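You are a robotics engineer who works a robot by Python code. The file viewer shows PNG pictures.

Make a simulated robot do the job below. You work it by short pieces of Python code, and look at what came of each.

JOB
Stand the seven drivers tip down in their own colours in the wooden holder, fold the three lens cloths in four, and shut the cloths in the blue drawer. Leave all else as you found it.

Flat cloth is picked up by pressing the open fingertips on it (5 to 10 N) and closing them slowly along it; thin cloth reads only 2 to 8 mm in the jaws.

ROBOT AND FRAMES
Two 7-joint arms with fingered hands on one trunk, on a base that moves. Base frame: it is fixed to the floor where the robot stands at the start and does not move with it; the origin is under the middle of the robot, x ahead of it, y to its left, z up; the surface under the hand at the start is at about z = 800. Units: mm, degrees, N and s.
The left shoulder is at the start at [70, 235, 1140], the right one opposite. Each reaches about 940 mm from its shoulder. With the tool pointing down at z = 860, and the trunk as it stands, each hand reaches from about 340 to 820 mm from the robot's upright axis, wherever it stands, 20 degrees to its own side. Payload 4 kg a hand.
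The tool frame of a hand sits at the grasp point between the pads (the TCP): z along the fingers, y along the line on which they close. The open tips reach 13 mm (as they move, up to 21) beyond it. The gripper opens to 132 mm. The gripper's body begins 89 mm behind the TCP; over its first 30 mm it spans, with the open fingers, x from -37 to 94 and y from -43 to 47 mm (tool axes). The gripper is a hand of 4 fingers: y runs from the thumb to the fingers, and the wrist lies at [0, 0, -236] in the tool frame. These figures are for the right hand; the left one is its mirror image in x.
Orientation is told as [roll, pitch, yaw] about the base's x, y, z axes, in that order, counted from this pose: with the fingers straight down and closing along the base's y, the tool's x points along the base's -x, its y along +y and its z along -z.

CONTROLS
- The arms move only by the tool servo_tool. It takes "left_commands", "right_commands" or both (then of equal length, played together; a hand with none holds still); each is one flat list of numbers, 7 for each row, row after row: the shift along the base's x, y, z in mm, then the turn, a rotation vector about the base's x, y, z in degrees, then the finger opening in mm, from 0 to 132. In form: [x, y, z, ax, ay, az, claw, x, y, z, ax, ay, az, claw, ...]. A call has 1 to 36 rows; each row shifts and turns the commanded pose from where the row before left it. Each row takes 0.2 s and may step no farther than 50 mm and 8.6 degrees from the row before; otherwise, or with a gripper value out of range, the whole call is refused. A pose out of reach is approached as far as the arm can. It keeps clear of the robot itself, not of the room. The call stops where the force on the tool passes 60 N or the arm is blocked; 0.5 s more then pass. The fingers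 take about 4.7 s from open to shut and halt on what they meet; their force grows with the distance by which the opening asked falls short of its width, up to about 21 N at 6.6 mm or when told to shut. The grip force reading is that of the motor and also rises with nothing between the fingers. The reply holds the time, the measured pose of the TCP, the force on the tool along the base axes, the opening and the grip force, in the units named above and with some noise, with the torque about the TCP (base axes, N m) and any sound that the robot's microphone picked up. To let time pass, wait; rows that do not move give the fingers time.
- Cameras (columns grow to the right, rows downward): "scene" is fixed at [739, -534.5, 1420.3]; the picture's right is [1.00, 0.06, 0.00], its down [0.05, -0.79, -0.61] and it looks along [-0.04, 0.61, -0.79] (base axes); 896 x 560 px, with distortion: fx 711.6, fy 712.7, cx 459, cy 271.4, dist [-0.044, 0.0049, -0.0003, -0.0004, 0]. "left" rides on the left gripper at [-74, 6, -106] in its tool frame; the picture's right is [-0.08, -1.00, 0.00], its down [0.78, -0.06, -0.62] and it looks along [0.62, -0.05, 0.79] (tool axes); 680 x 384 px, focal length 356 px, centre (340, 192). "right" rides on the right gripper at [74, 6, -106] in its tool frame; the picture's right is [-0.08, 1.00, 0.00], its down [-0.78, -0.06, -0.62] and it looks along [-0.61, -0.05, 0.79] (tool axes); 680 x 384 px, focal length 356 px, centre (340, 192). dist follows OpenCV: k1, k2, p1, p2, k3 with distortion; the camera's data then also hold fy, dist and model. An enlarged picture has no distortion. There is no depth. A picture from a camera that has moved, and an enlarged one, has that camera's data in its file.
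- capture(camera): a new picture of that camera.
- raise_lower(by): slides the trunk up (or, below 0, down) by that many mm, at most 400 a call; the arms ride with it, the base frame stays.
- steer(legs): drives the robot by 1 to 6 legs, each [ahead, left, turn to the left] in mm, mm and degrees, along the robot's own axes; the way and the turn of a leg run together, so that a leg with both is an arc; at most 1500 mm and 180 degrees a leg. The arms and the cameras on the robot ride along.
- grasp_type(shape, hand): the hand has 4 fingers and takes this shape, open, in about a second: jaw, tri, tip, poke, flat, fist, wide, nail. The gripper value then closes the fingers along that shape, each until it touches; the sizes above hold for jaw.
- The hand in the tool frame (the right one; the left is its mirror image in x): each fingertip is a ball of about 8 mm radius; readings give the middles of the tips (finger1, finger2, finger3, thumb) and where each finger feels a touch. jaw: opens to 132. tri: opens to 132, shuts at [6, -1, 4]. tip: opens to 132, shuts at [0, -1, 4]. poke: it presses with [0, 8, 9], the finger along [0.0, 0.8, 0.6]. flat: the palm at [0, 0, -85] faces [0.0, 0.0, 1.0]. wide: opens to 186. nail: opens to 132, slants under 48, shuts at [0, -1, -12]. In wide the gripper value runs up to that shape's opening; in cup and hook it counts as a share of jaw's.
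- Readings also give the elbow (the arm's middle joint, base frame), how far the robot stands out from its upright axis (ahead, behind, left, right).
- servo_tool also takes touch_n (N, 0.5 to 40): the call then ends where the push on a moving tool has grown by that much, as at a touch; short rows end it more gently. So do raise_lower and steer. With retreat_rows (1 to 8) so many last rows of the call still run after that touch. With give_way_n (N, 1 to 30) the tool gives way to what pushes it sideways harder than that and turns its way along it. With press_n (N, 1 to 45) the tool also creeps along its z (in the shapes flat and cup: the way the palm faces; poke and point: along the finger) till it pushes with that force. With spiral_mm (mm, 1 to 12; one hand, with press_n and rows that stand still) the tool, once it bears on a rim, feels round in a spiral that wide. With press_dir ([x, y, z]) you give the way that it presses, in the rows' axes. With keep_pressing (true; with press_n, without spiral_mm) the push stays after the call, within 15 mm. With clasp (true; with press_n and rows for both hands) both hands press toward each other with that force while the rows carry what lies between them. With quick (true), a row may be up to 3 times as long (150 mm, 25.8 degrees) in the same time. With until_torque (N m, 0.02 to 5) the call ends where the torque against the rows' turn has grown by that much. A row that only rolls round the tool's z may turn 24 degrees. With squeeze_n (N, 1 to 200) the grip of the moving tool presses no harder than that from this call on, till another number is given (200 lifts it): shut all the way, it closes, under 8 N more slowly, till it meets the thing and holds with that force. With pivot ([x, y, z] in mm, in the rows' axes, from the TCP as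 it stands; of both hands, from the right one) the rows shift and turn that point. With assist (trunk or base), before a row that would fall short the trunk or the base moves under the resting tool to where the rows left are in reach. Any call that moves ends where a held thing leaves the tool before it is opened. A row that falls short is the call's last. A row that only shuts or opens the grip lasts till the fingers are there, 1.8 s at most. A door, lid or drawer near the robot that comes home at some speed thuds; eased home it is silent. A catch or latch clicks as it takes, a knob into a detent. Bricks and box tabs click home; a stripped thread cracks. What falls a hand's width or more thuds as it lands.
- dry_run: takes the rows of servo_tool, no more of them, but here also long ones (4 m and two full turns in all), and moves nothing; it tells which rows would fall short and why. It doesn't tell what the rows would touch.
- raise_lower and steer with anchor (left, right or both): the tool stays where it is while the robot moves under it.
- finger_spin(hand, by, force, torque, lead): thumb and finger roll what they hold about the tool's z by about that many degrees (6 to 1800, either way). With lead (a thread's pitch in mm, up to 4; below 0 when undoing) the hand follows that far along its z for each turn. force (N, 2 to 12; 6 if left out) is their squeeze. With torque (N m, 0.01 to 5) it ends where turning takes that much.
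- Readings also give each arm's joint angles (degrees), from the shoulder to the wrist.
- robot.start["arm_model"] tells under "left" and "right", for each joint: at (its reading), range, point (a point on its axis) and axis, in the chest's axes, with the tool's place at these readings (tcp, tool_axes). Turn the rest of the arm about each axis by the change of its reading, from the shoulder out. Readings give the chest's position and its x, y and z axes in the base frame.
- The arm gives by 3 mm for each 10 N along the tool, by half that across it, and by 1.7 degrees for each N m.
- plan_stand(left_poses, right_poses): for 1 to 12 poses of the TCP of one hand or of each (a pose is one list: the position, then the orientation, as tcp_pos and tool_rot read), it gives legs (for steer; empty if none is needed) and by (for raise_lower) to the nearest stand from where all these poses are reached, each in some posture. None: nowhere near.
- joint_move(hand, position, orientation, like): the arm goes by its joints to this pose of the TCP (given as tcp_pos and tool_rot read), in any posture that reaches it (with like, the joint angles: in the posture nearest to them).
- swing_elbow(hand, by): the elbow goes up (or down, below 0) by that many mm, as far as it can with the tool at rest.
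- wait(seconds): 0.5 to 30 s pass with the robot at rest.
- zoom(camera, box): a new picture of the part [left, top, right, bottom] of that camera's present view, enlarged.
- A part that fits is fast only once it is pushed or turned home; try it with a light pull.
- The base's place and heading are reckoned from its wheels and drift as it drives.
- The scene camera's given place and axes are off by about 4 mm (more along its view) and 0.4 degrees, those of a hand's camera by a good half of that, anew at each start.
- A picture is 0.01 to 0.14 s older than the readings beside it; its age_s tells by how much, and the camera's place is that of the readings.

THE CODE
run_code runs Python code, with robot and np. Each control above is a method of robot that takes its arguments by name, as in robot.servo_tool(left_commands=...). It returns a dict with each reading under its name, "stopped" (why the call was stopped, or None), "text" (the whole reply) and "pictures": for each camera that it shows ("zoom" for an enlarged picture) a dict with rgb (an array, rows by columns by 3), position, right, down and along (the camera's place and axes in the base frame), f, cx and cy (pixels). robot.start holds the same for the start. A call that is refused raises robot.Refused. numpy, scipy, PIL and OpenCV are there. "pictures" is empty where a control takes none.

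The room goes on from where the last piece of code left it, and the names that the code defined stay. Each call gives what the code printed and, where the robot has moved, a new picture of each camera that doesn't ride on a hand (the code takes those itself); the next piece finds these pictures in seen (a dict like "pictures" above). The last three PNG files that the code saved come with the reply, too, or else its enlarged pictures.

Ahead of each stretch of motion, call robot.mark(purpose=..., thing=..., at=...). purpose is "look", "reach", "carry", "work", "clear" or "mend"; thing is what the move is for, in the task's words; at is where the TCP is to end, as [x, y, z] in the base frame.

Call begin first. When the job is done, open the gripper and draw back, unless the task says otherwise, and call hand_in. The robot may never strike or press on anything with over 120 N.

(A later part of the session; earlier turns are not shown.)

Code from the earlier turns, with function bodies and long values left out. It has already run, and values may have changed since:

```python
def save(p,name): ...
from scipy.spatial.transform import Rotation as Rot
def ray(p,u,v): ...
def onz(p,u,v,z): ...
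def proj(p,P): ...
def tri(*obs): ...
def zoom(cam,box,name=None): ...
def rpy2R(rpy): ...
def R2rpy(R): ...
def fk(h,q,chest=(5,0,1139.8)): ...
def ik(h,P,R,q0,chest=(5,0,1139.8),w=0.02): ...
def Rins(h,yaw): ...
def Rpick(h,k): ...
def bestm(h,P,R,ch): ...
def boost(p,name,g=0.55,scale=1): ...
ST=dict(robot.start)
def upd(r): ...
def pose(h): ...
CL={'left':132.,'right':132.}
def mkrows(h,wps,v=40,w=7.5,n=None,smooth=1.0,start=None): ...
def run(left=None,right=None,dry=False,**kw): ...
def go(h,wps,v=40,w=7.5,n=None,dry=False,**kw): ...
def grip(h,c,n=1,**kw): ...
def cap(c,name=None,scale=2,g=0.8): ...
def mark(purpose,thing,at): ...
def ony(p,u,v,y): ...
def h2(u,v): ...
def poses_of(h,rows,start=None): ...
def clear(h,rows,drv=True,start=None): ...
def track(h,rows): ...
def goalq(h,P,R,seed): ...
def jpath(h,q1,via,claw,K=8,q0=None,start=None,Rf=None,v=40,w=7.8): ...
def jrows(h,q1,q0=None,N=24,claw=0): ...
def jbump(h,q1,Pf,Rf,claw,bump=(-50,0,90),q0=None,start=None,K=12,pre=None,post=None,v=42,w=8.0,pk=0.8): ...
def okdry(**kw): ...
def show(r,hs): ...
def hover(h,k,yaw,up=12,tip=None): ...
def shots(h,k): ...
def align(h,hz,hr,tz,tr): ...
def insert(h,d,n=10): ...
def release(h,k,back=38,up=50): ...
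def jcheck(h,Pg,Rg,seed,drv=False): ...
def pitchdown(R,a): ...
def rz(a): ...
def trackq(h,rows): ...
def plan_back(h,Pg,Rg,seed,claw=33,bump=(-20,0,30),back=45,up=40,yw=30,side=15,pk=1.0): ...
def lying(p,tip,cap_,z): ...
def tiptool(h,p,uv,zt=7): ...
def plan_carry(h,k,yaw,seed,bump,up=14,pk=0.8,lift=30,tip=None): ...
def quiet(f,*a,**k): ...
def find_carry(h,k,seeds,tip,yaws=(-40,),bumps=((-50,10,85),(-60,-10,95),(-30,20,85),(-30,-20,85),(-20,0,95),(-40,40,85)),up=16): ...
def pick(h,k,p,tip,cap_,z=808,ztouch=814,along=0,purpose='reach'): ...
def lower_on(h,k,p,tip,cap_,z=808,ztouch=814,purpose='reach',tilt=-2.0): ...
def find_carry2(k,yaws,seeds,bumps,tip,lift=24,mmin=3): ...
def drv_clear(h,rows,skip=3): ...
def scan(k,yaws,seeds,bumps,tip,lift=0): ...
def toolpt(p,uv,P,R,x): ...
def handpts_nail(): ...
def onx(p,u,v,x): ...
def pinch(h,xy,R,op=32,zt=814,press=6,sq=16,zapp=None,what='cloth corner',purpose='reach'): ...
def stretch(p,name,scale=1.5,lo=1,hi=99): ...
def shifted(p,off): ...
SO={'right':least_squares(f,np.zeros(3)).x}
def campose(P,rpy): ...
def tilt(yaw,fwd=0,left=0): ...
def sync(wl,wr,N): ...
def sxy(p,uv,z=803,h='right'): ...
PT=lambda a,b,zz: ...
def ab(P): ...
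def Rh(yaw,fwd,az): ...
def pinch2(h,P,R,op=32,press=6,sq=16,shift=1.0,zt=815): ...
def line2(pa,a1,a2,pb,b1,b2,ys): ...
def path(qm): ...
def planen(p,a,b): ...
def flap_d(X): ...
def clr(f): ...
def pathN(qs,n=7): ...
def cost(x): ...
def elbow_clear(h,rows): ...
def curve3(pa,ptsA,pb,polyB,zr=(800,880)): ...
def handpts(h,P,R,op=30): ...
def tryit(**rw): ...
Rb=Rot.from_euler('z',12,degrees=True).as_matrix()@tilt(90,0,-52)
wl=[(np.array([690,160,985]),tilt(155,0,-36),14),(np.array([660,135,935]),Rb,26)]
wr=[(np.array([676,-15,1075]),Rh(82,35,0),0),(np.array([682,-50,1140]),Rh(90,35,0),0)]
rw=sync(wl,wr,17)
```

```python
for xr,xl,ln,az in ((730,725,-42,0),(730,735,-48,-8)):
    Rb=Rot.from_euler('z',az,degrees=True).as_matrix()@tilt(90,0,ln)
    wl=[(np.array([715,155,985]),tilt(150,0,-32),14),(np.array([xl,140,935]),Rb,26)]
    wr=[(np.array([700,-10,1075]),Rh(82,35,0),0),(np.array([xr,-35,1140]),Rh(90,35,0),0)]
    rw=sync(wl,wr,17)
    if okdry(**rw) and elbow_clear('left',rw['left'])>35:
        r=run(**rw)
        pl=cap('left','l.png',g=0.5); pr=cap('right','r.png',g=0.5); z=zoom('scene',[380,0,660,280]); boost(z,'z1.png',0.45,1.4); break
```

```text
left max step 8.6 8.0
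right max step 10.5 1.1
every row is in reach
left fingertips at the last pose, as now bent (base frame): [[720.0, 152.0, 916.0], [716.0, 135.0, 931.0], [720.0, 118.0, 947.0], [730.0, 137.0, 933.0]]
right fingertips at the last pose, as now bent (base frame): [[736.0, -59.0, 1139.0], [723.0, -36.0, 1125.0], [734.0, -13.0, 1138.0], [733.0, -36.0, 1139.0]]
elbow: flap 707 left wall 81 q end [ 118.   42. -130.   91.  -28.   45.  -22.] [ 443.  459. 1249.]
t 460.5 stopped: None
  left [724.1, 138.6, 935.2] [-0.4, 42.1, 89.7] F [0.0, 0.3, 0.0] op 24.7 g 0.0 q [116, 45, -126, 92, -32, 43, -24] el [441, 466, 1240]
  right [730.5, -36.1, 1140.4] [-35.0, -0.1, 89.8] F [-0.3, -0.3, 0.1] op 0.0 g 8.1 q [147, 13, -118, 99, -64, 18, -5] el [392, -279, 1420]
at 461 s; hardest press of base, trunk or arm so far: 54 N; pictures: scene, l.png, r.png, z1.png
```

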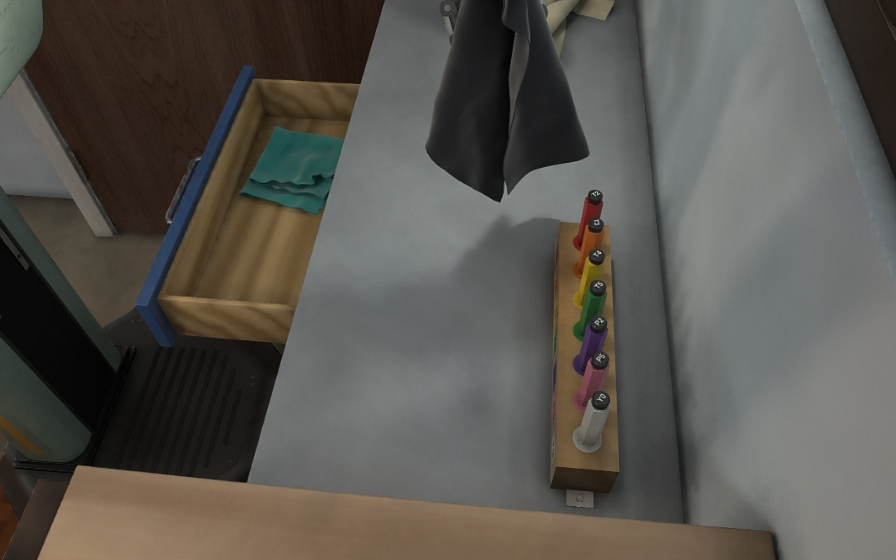

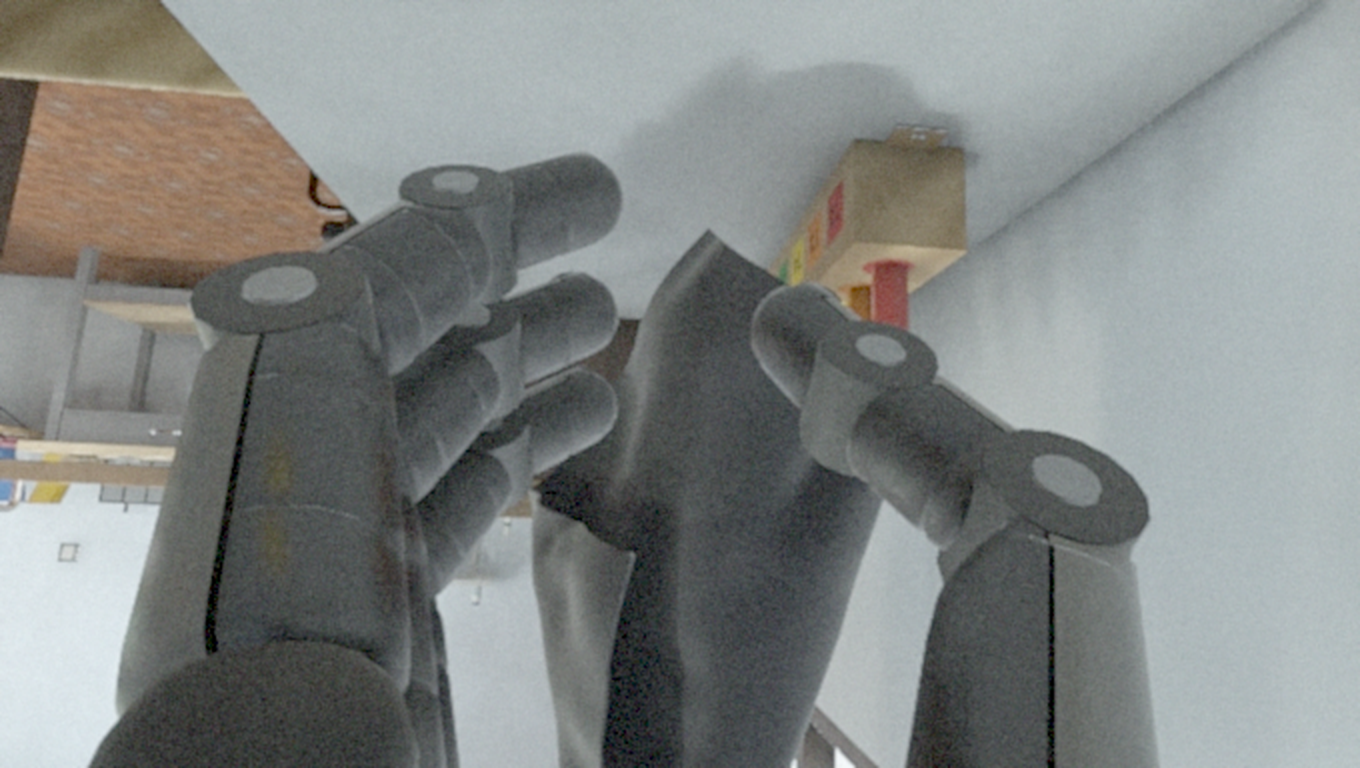

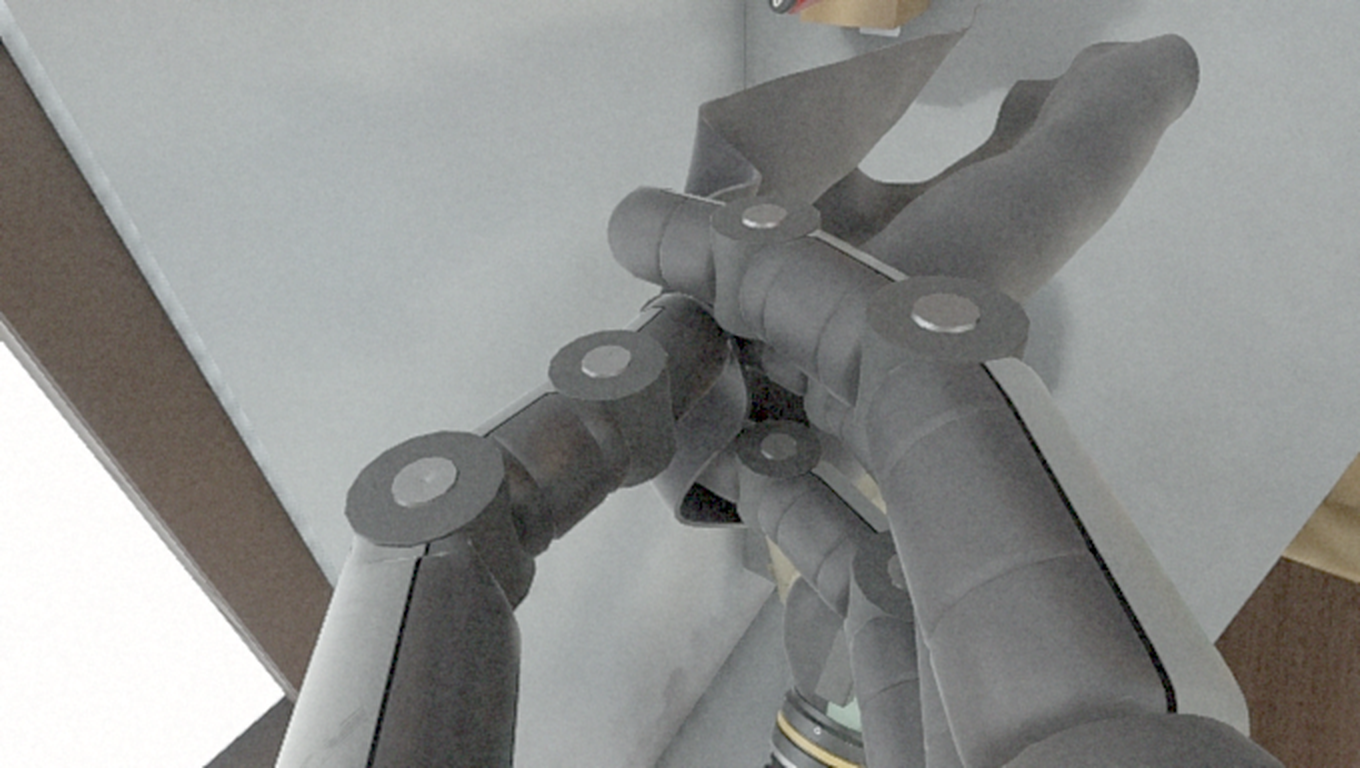

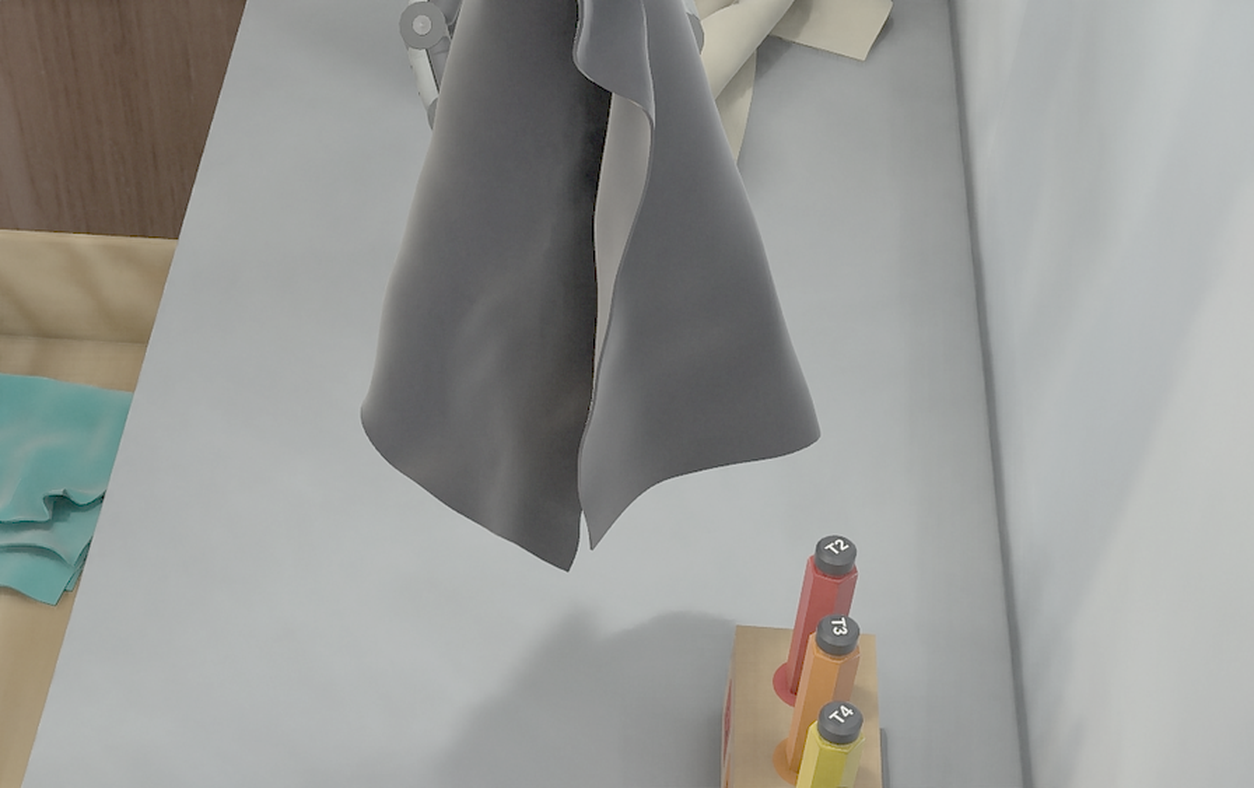

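```python
print(SO)
print(pose('left'),pose('right'))
```

```text
{'right': array([8.93, 3.02, 2.08]), 'left': array([9., 6., 0.])}
(array([724.1, 138.6, 935.2]), array([[-0.  , -1.  ,  0.  ],
       [-0.74,  0.  , -0.67],
       [ 0.67, -0.01, -0.74]])) (array([ 730.5,  -36.1, 1140.4]), array([[-0.  , -0.82,  0.57],
       [-1.  ,  0.  , -0.  ],
       [-0.  , -0.57, -0.82]]))
at 461 s; hardest press of base, trunk or arm so far: 54 N; pictures: none, as the robot has not moved
```

```python
pl=cap('left','l.png',g=0.8); pr=cap('right','r.png',g=0.8); ps=robot.capture(camera='scene')['pictures']['scene']; boost(ps,'s.png',0.8,1.5)
print(pl['position'],pl['along'],pr['position'],pr['along'])
```

```text
[718.4 264.8 964.2] [ 0.05 -0.98 -0.17] [ 665.7 -108.5 1223.7] [ 0.49  0.61 -0.62]
at 461 s; hardest press of base, trunk or arm so far: 54 N; pictures: l.png, r.png, s.png
```

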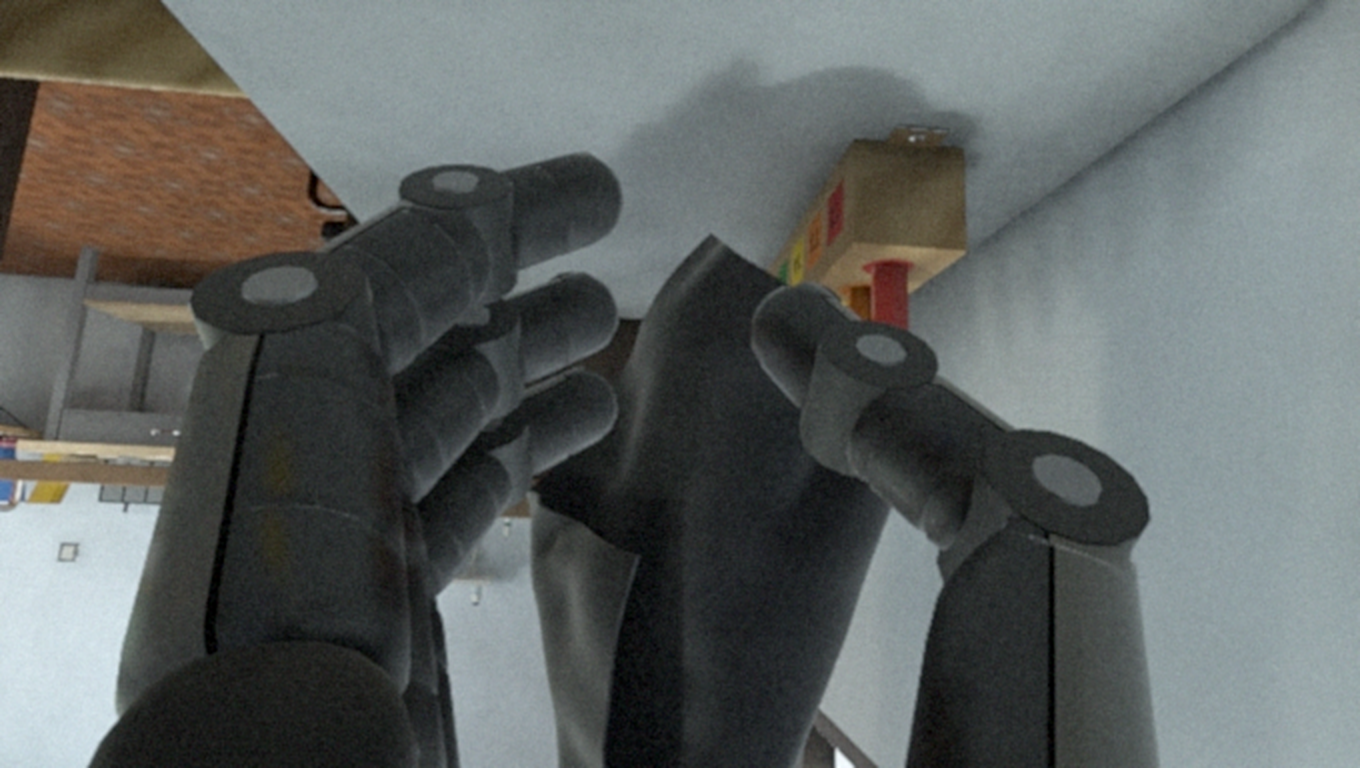

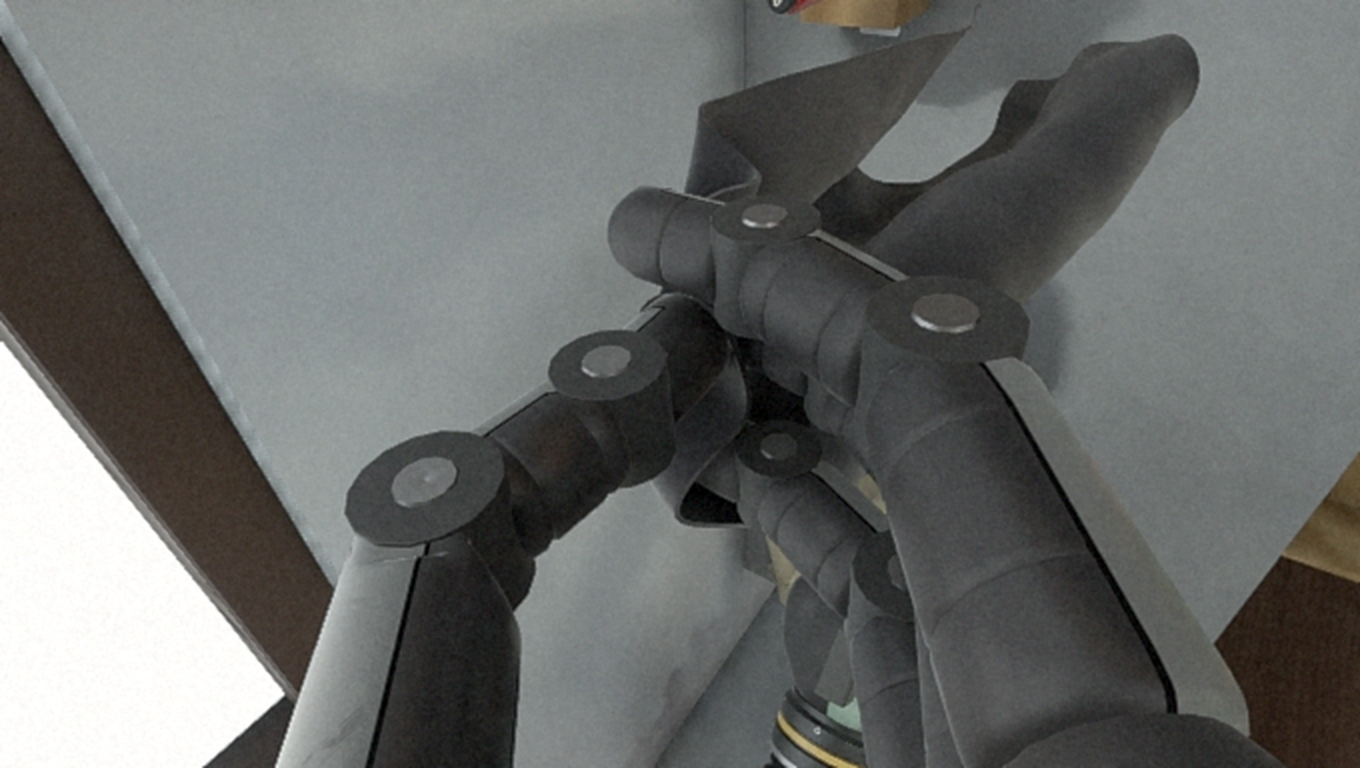

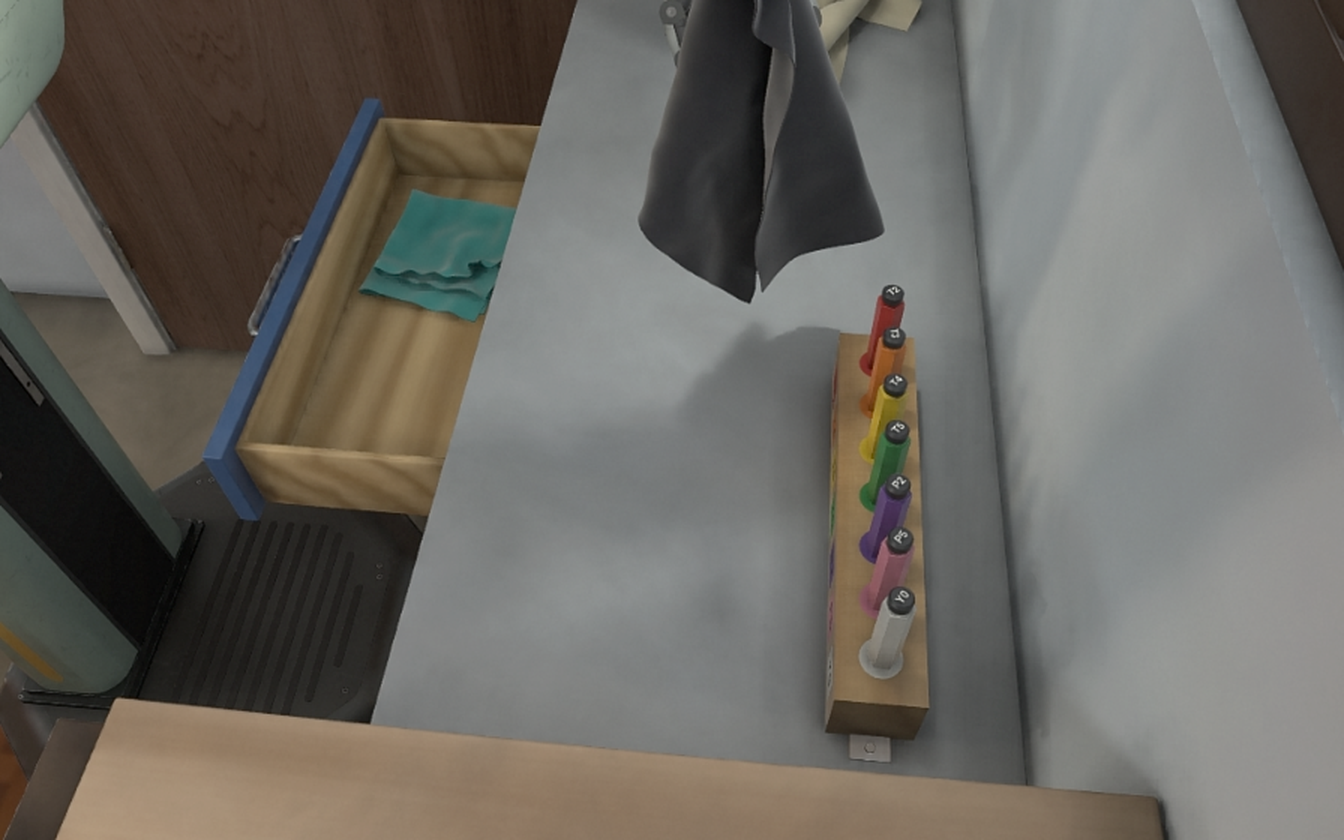

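```python
Pr=pose('right')[0]
for nm,uv in (('G3',(637,554)),('fold',(535,490)),('edge',(603,768)),('G4',(712,235)),('Lsil',(560,768)),('Rsil',(888,515))):
    o,d=ray(pl,*h2(*uv))
    print(nm,[ ( (o+d*t).round(0).tolist(), int(np.linalg.norm(o+d*t-Pr))) for t in (160,190,220,250,280)])
pss=shifted(ps,SO['left'])
print('G4',tri((pl,*h2(712,235)),(pss,751/1.5,302/1.5)))
print('fold',tri((pl,*h2(535,490)),(pss,640/1.5,222/1.5)))
print('Rfold',tri((pl,*h2(888,515)),(pss,883/1.5,232/1.5)))
print('fold R',tri((pl,*h2(535,490)),(pr,*h2(1185,45))), tri((pr,*h2(1185,45)),(pss,640/1.5,222/1.5)))
z1=zoom('left',[220,180,440,384]); boost(z1,'z1.png',0.6,1)
z2=zoom('right',[400,0,640,170]); boost(z2,'z2.png',0.7,1)
print(z1['rgb'].shape,z2['rgb'].shape)
```

```text
G3 [([719.0, 105.0, 974.0], 218), ([719.0, 75.0, 976.0], 198), ([719.0, 45.0, 978.0], 182), ([719.0, 15.0, 980.0], 168), ([719.0, -15.0, 982.0], 160)]
fold [([696.0, 106.0, 962.0], 231), ([691.0, 77.0, 961.0], 215), ([687.0, 47.0, 961.0], 202), ([683.0, 17.0, 960.0], 194), ([678.0, -12.0, 960.0], 189)]
edge [([714.0, 113.0, 1015.0], 195), ([713.0, 85.0, 1025.0], 168), ([713.0, 56.0, 1034.0], 141), ([712.0, 28.0, 1044.0], 117), ([711.0, -1.0, 1053.0], 96)]
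G4 [([731.0, 117.0, 905.0], 281), ([733.0, 89.0, 893.0], 277), ([736.0, 61.0, 882.0], 276), ([738.0, 34.0, 871.0], 278), ([740.0, 6.0, 860.0], 283)]
Lsil [([706.0, 114.0, 1015.0], 196), ([703.0, 85.0, 1025.0], 169), ([701.0, 57.0, 1034.0], 144), ([699.0, 29.0, 1044.0], 120), ([696.0, 0.0, 1053.0], 100)]
Rsil [([771.0, 114.0, 963.0], 235), ([781.0, 85.0, 963.0], 220), ([791.0, 57.0, 963.0], 209), ([801.0, 29.0, 963.0], 201), ([811.0, 1.0, 963.0], 198)]
G4 (array([741.57,  -5.94, 854.97]), [0.08, 0.08])
fold (array([671.01, -42.03, 959.89]), [3.21, 3.21])
Rfold (array([822.48, -39.27, 961.17]), [2.53, 2.53])
fold R (array([675.47, -46.45, 958.98]), [1.95, 1.95]) (array([673.01, -50.15, 969.76]), [3.99, 3.99])
(384, 680, 3) (384, 680, 3)
at 461 s; hardest press of base, trunk or arm so far: 54 N; pictures: z1.png, z2.png
```

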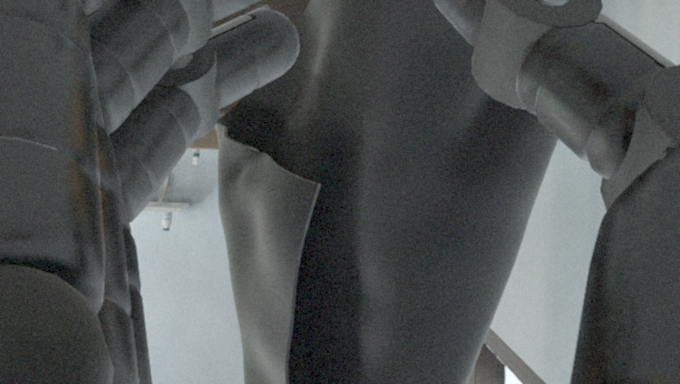

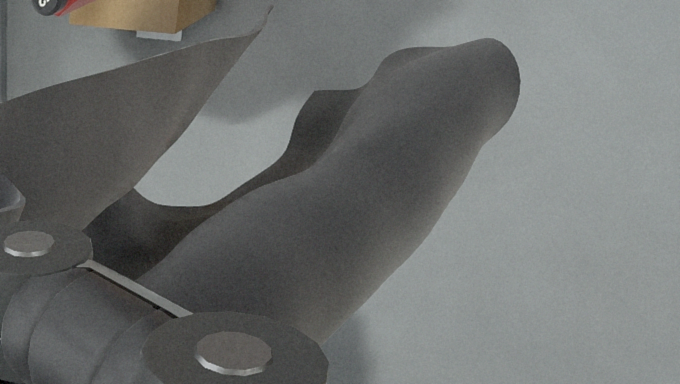

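```python
pl0=pl; PR0,RR0=pose('right')
RL=tilt(90,0,-68)
wl=[([692,112,988],RL,40)]; wr=[(PR0,Rh(90,35,22),0)]
rw=sync(wl,wr,8); print(tryit(**rw)); elbow_clear('left',rw['left']); elbow_clear('right',rw['right'])
print(ST['left_joint angles'],ST['right_joint angles'],CL)
```

```text
left max step 10.9 4.2
right max step 0.0 3.6
OK
elbow: flap 719 left wall 25 q end [ 103.   57. -114.   98.  -13.   48.  -17.] [ 403.  518. 1176.]
elbow: flap 250 left wall 823 q end [ 146.   22. -120.  102.  -53.   19.  -27.] [ 391. -335. 1404.]
[116.5, 44.6, -126.0, 92.0, -32.5, 42.7, -24.2] [147.0, 12.7, -118.1, 98.8, -63.8, 17.6, -5.1] {'left': 26.0, 'right': 0.0}
at 461 s; hardest press of base, trunk or arm so far: 54 N; pictures: scene
```

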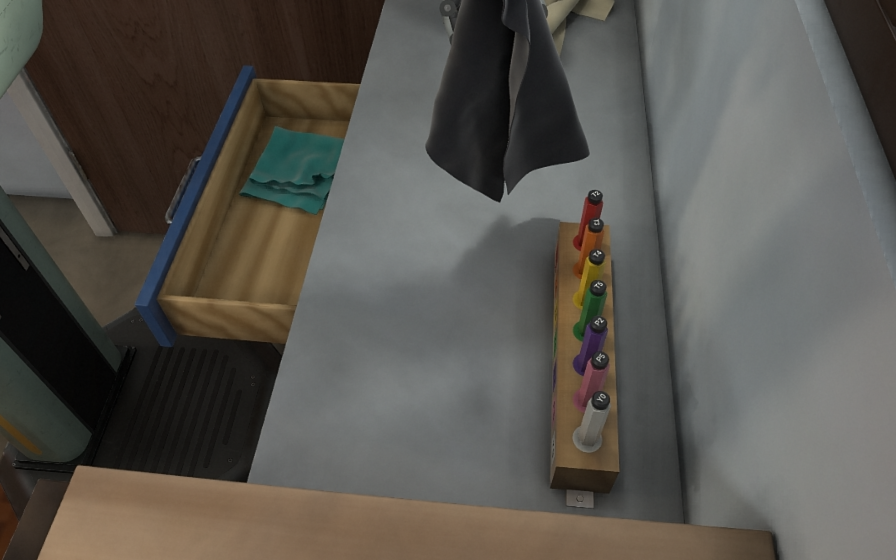

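```python
RL=tilt(90,0,-62)
wl=[([694,104,995],RL,40)]; wr=[(PR0,Rh(90,35,22),0)]
rw=sync(wl,wr,8); print(tryit(**rw)); c=elbow_clear('left',rw['left'])
if c>25:
    mark('reach','grey cloth, second corner',[694,104,995]); r=run(**rw); robot.wait(seconds=0.6)
    pl=cap('left','l.png',g=0.7); pr=cap('right','r.png',g=0.8)
```

```text
left max step 12.2 3.2
right max step 0.0 3.6
OK
elbow: flap 719 left wall 34 q end [ 108.   54. -116.   98.  -19.   46.  -17.] [ 411.  509. 1198.]
t 463.1 stopped: None
  left [694.4, 104.0, 995.4] [0.1, 61.9, 90.3] F [-0.5, 0.3, 0.2] op 38.2 g 0.0 q [109, 56, -115, 100, -20, 45, -17] el [408, 511, 1196]
  right [729.8, -36.8, 1139.9] [-34.8, 0.1, 112.3] F [-0.3, -1.1, 0.0] op 0.0 g 8.0 q [147, 22, -120, 103, -53, 19, -27] el [387, -337, 1406]
at 464 s; hardest press of base, trunk or arm so far: 54 N; pictures: scene, l.png, r.png
```

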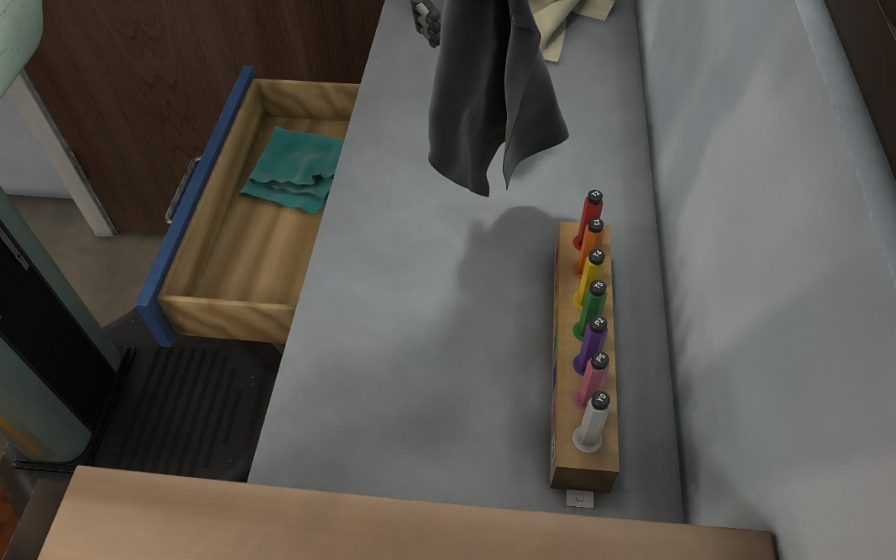

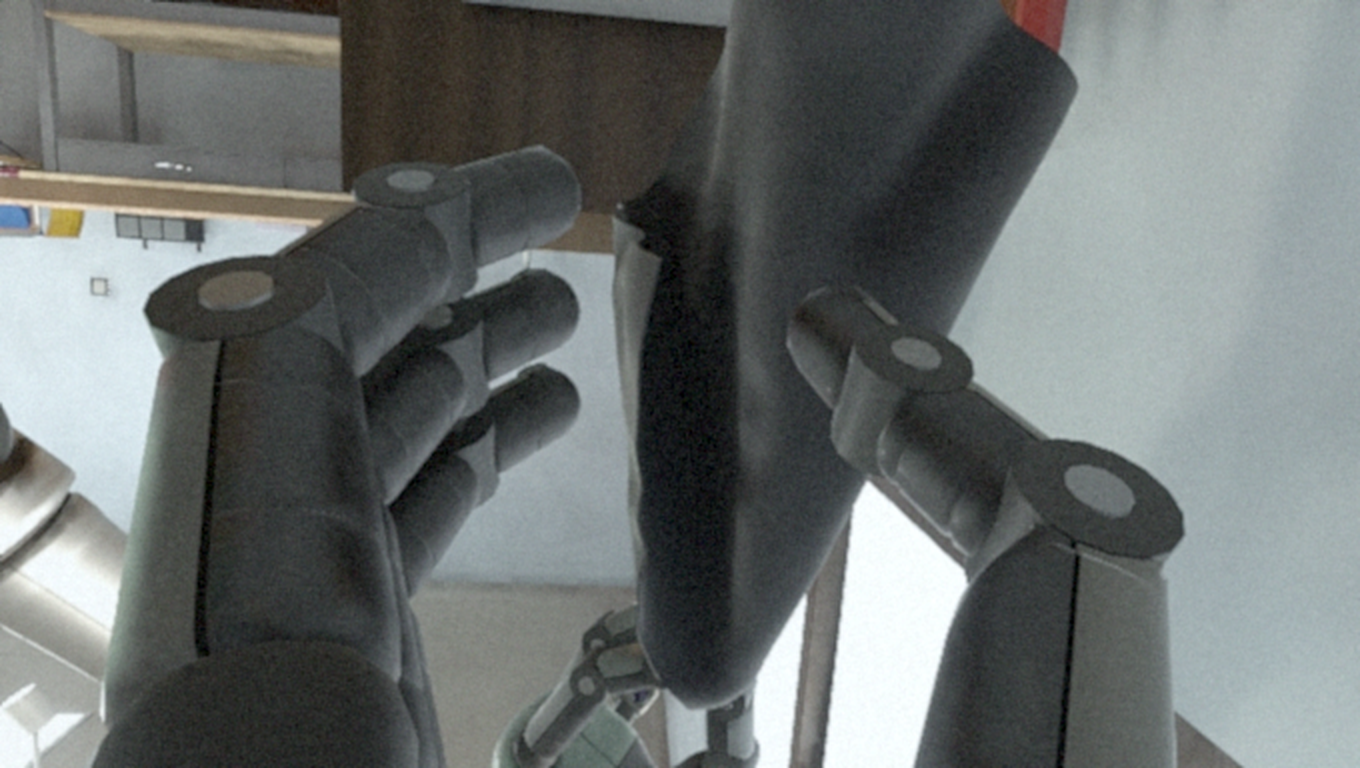

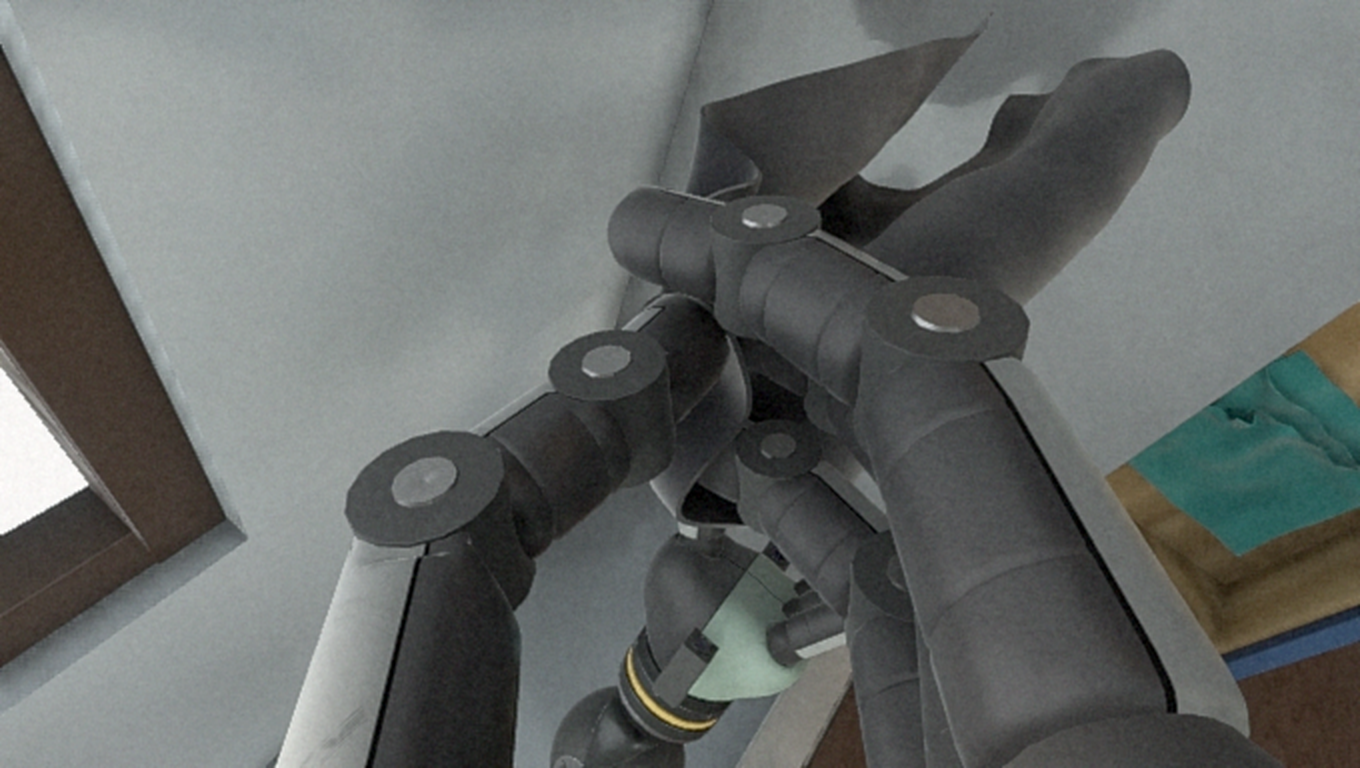

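```python
PR1,RR1=pose('right'); dR=RR1@RR0.T
def moved(p):
    q=dict(p); q['position']=PR1+dR@(np.array(p['position'])-PR0)
    for k in ('right','down','along'): q[k]=dR@np.array(p[k])
    return q
pm=moved(pl0)
G3,res=tri((pm,*h2(637,554)),(pl,*h2(660,257))); print(G3,res,np.linalg.norm(G3-PR1))
print(tri((pm,*h2(535,490)),(pl,*h2(618,208))))
print(tri((pm,*h2(575,518)),(pl,*h2(640,232))))
E=curve3(pm,[h2(625,610),h2(612,680),h2(605,760)],pl,[h2(660,257),h2(645,330),h2(637,400),h2(640,500),h2(637,600)],zr=(975,1080)) if False else None
for uv in ((625,610),(612,680),(605,760)):
    o,d=ray(pm,*h2(*uv)); print(uv,[( (o+d*t).round(0).tolist(),(proj(pl,o+d*t)*2).round(0).tolist()) for t in (200,220,240)])
z1=zoom('left',[260,70,420,230]); boost(z1,'z1.png',0.55,1.5)
```

```text
[690.94  23.97 978.74] [0.86, 0.86] 176.56446468078107
(array([674.78, -46.72, 960.57]), [1.61, 1.61])
(array([684.08, -21.15, 970.02]), [1.38, 1.38])
(625, 610) [([677.0, 52.0, 991.0], [603.0, 296.0]), ([684.0, 34.0, 993.0], [634.0, 305.0]), ([692.0, 15.0, 996.0], [659.0, 312.0])]
(612, 680) [([674.0, 54.0, 1008.0], [586.0, 364.0]), ([681.0, 36.0, 1012.0], [617.0, 372.0]), ([688.0, 18.0, 1017.0], [642.0, 378.0])]
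(605, 760) [([671.0, 59.0, 1025.0], [573.0, 436.0]), ([678.0, 41.0, 1032.0], [603.0, 443.0]), ([685.0, 23.0, 1038.0], [629.0, 450.0])]
at 464 s; hardest press of base, trunk or arm so far: 54 N; pictures: z1.png
```

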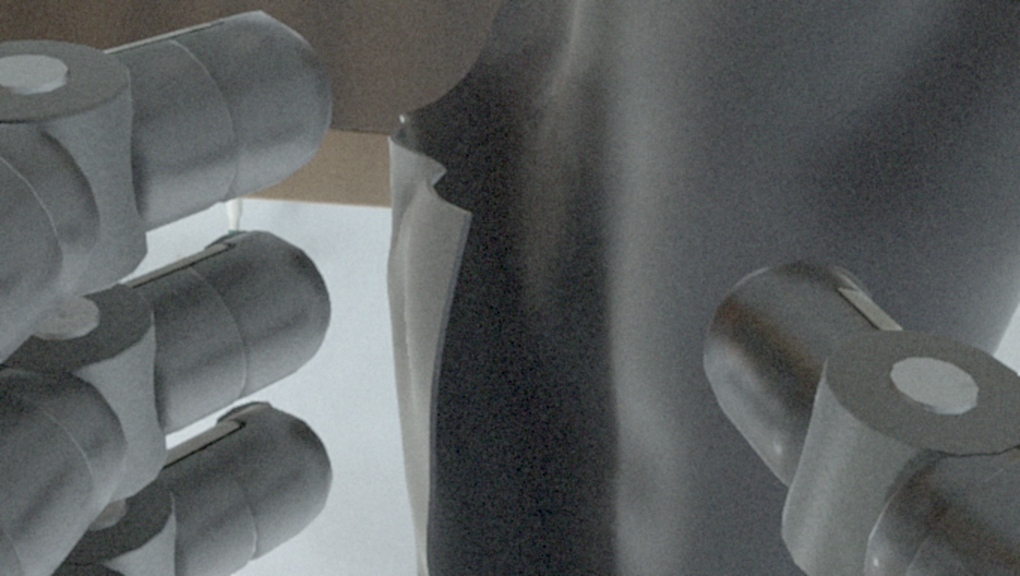

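```python
mark('reach','grey cloth, second corner',[685,6,994])
r=go('left',[([686,50,997],RL,29),([685,6,994],RL,28)],v=22)
pl=cap('left','l.png',g=0.6)
```

```text
t 465.9 stopped: None
  left [684.8, 5.7, 993.7] [0.3, 62.3, 90.0] F [-0.6, 0.4, -0.2] op 28.6 g 0.2 q [105, 46, -111, 102, -17, 35, -10] el [450, 472, 1195]
at 466 s; hardest press of base, trunk or arm so far: 54 N; pictures: scene, l.png
```

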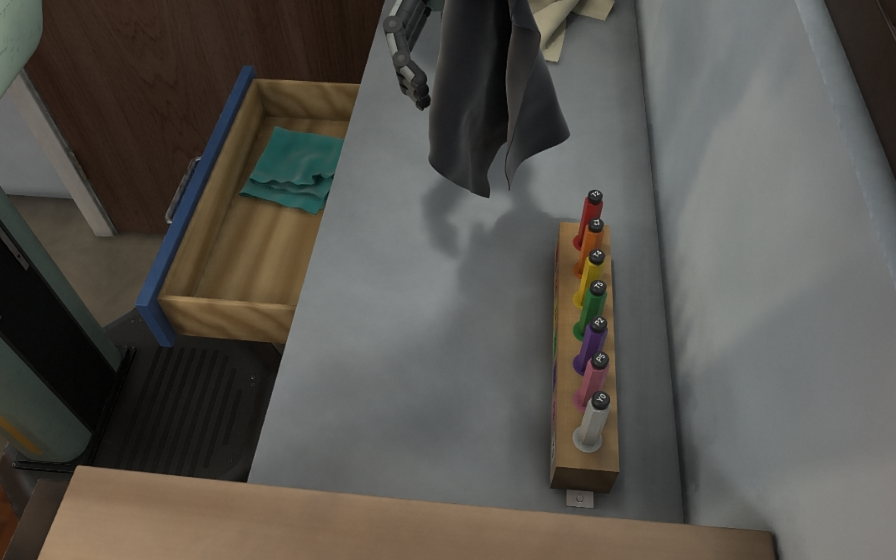

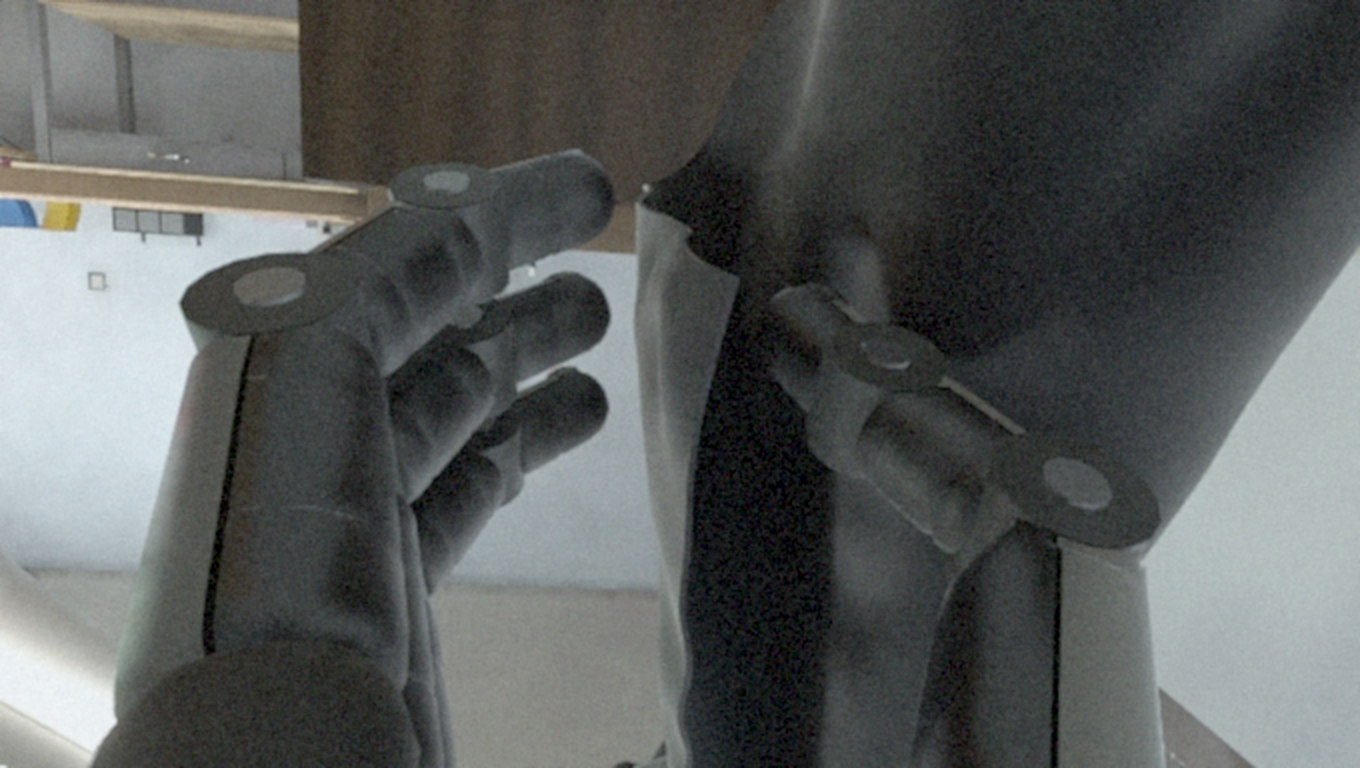

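```python
X,res=tri((pm,*h2(637,554)),(pl,*h2(738,277))); P,R=pose('left'); print(X,res,(X-P)@R)
if -22<((X-P)@R)[2]<0:
    mark('reach','grey cloth, second corner',P)
    r=run(left=[[0,0,0,0,0,0,c] for c in (20,12,5,0,0,0)],squeeze_n=8); print(r['left_fingertips'])
    pl=cap('left','l.png',g=0.6)
```

```text
[693.01  19.01 979.23] [1.0, 1.0] [-18.99  -8.18  -5.1 ]
t 470.0 stopped: None
  left [684.9, 5.8, 993.7] [0.4, 62.3, 90.0] F [-0.7, 0.2, -0.2] op 0.0 g 8.2 q [105, 46, -111, 102, -17, 35, -10] el [450, 472, 1195]
   ['left_mean force: [-0.66, 0.35, -0.13]', 'right_mean force: [-0.1, -0.78, 0.02]']
[[-23.3, -2.0, 3.1], [0.1, 11.1, 6.8], [23.0, 0.1, 3.2], [-0.2, -5.4, 2.6]]
at 470 s; hardest press of base, trunk or arm so far: 54 N; pictures: scene, l.png
```

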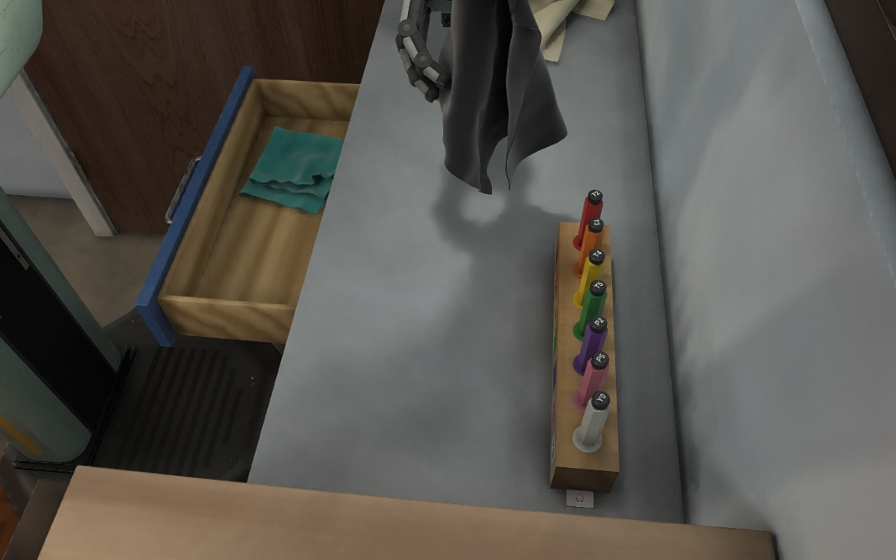

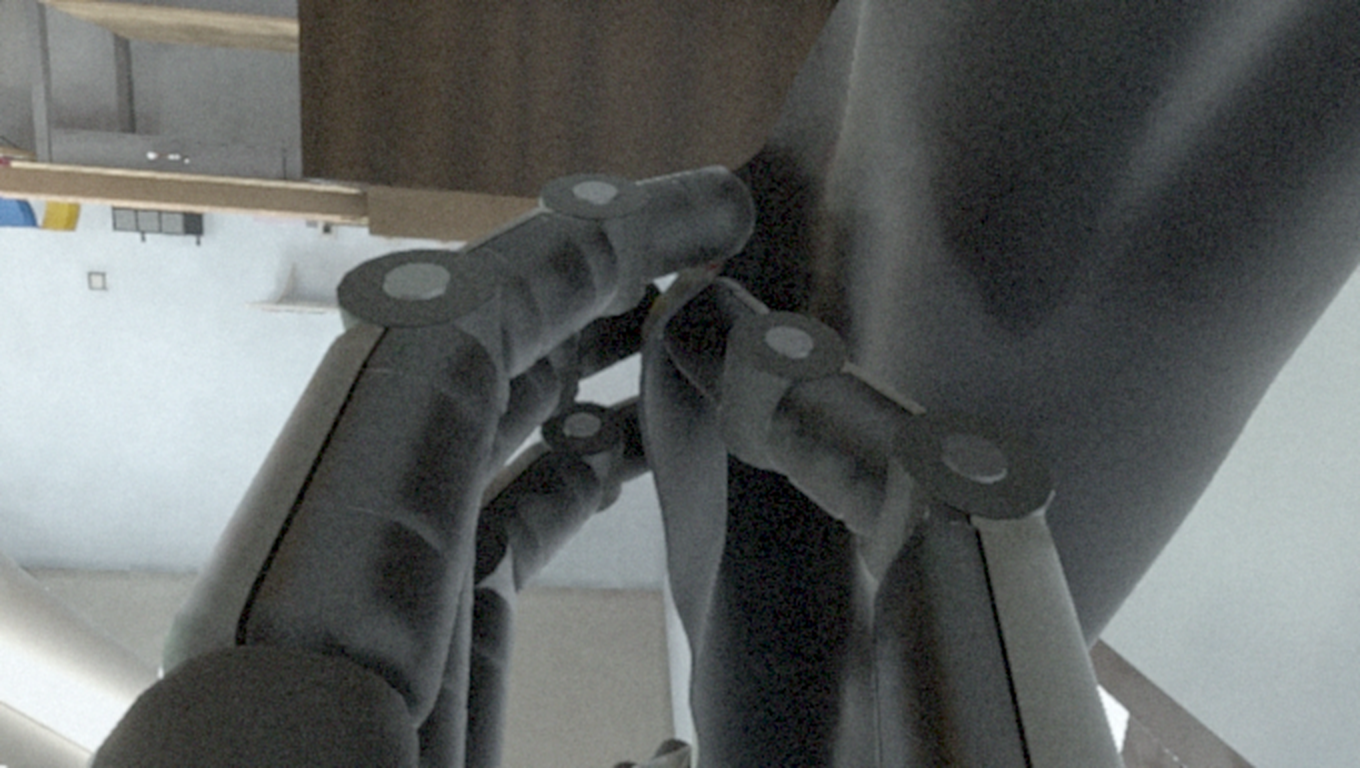

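```python
wl=[([706,112,1022],Rh(90,12,0)@np.eye(3) if False else tilt(90,12,-32),0),([735,200,1085],Rh(90,25,0),0)]
wr=[([733,-10,1115],Rh(90,30,11),0),([735,18,1085],Rh(90,25,0),0)]
rw=sync(wl,wr,14); print(tryit(**rw)); c=min(elbow_clear('left',rw['left']),elbow_clear('right',rw['right']))
pa=poses_of('left',rw['left']);pb=poses_of('right',rw['right']); print([int(np.linalg.norm(a[0]-b[0])) for a,b in zip(pa,pb)])
if c>20 and tryit(**rw)=='OK':
    mark('work','grey cloth, spread it',[735,200,1085]); r=run(**rw); robot.wait(seconds=0.5)
    pl=cap('left','l.png',g=0.7); pr=cap('right','r.png',g=0.7)
```

```text
left max step 19.0 5.7
right max step 6.9 2.0
OK
elbow: flap 701 left wall 68 q end [ 144.   30. -128.  102.  -63.   21.  -22.] [ 389.  395. 1383.]
elbow: flap 251 left wall 760 q end [ 139.    3. -120.   86.  -63.   26.   -7.] [ 431. -217. 1392.]
[158, 157, 155, 154, 154, 154, 155, 157, 160, 163, 167, 173, 179, 182]
t 477.3 stopped: None
  left [735.0, 200.6, 1085.1] [-25.2, -0.1, 90.3] F [-0.1, -0.1, -0.2] op 0.0 g 7.5 q [144, 32, -125, 102, -67, 19, -22] el [393, 401, 1376]
  right [734.9, 18.4, 1085.4] [-25.1, -0.1, 89.8] F [-0.1, -0.6, 0.3] op 0.0 g 7.4 q [139, 3, -118, 87, -64, 26, -6] el [430, -220, 1393]
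at 479 s; hardest press of base, trunk or arm so far: 54 N; pictures: scene, l.png, r.png
```

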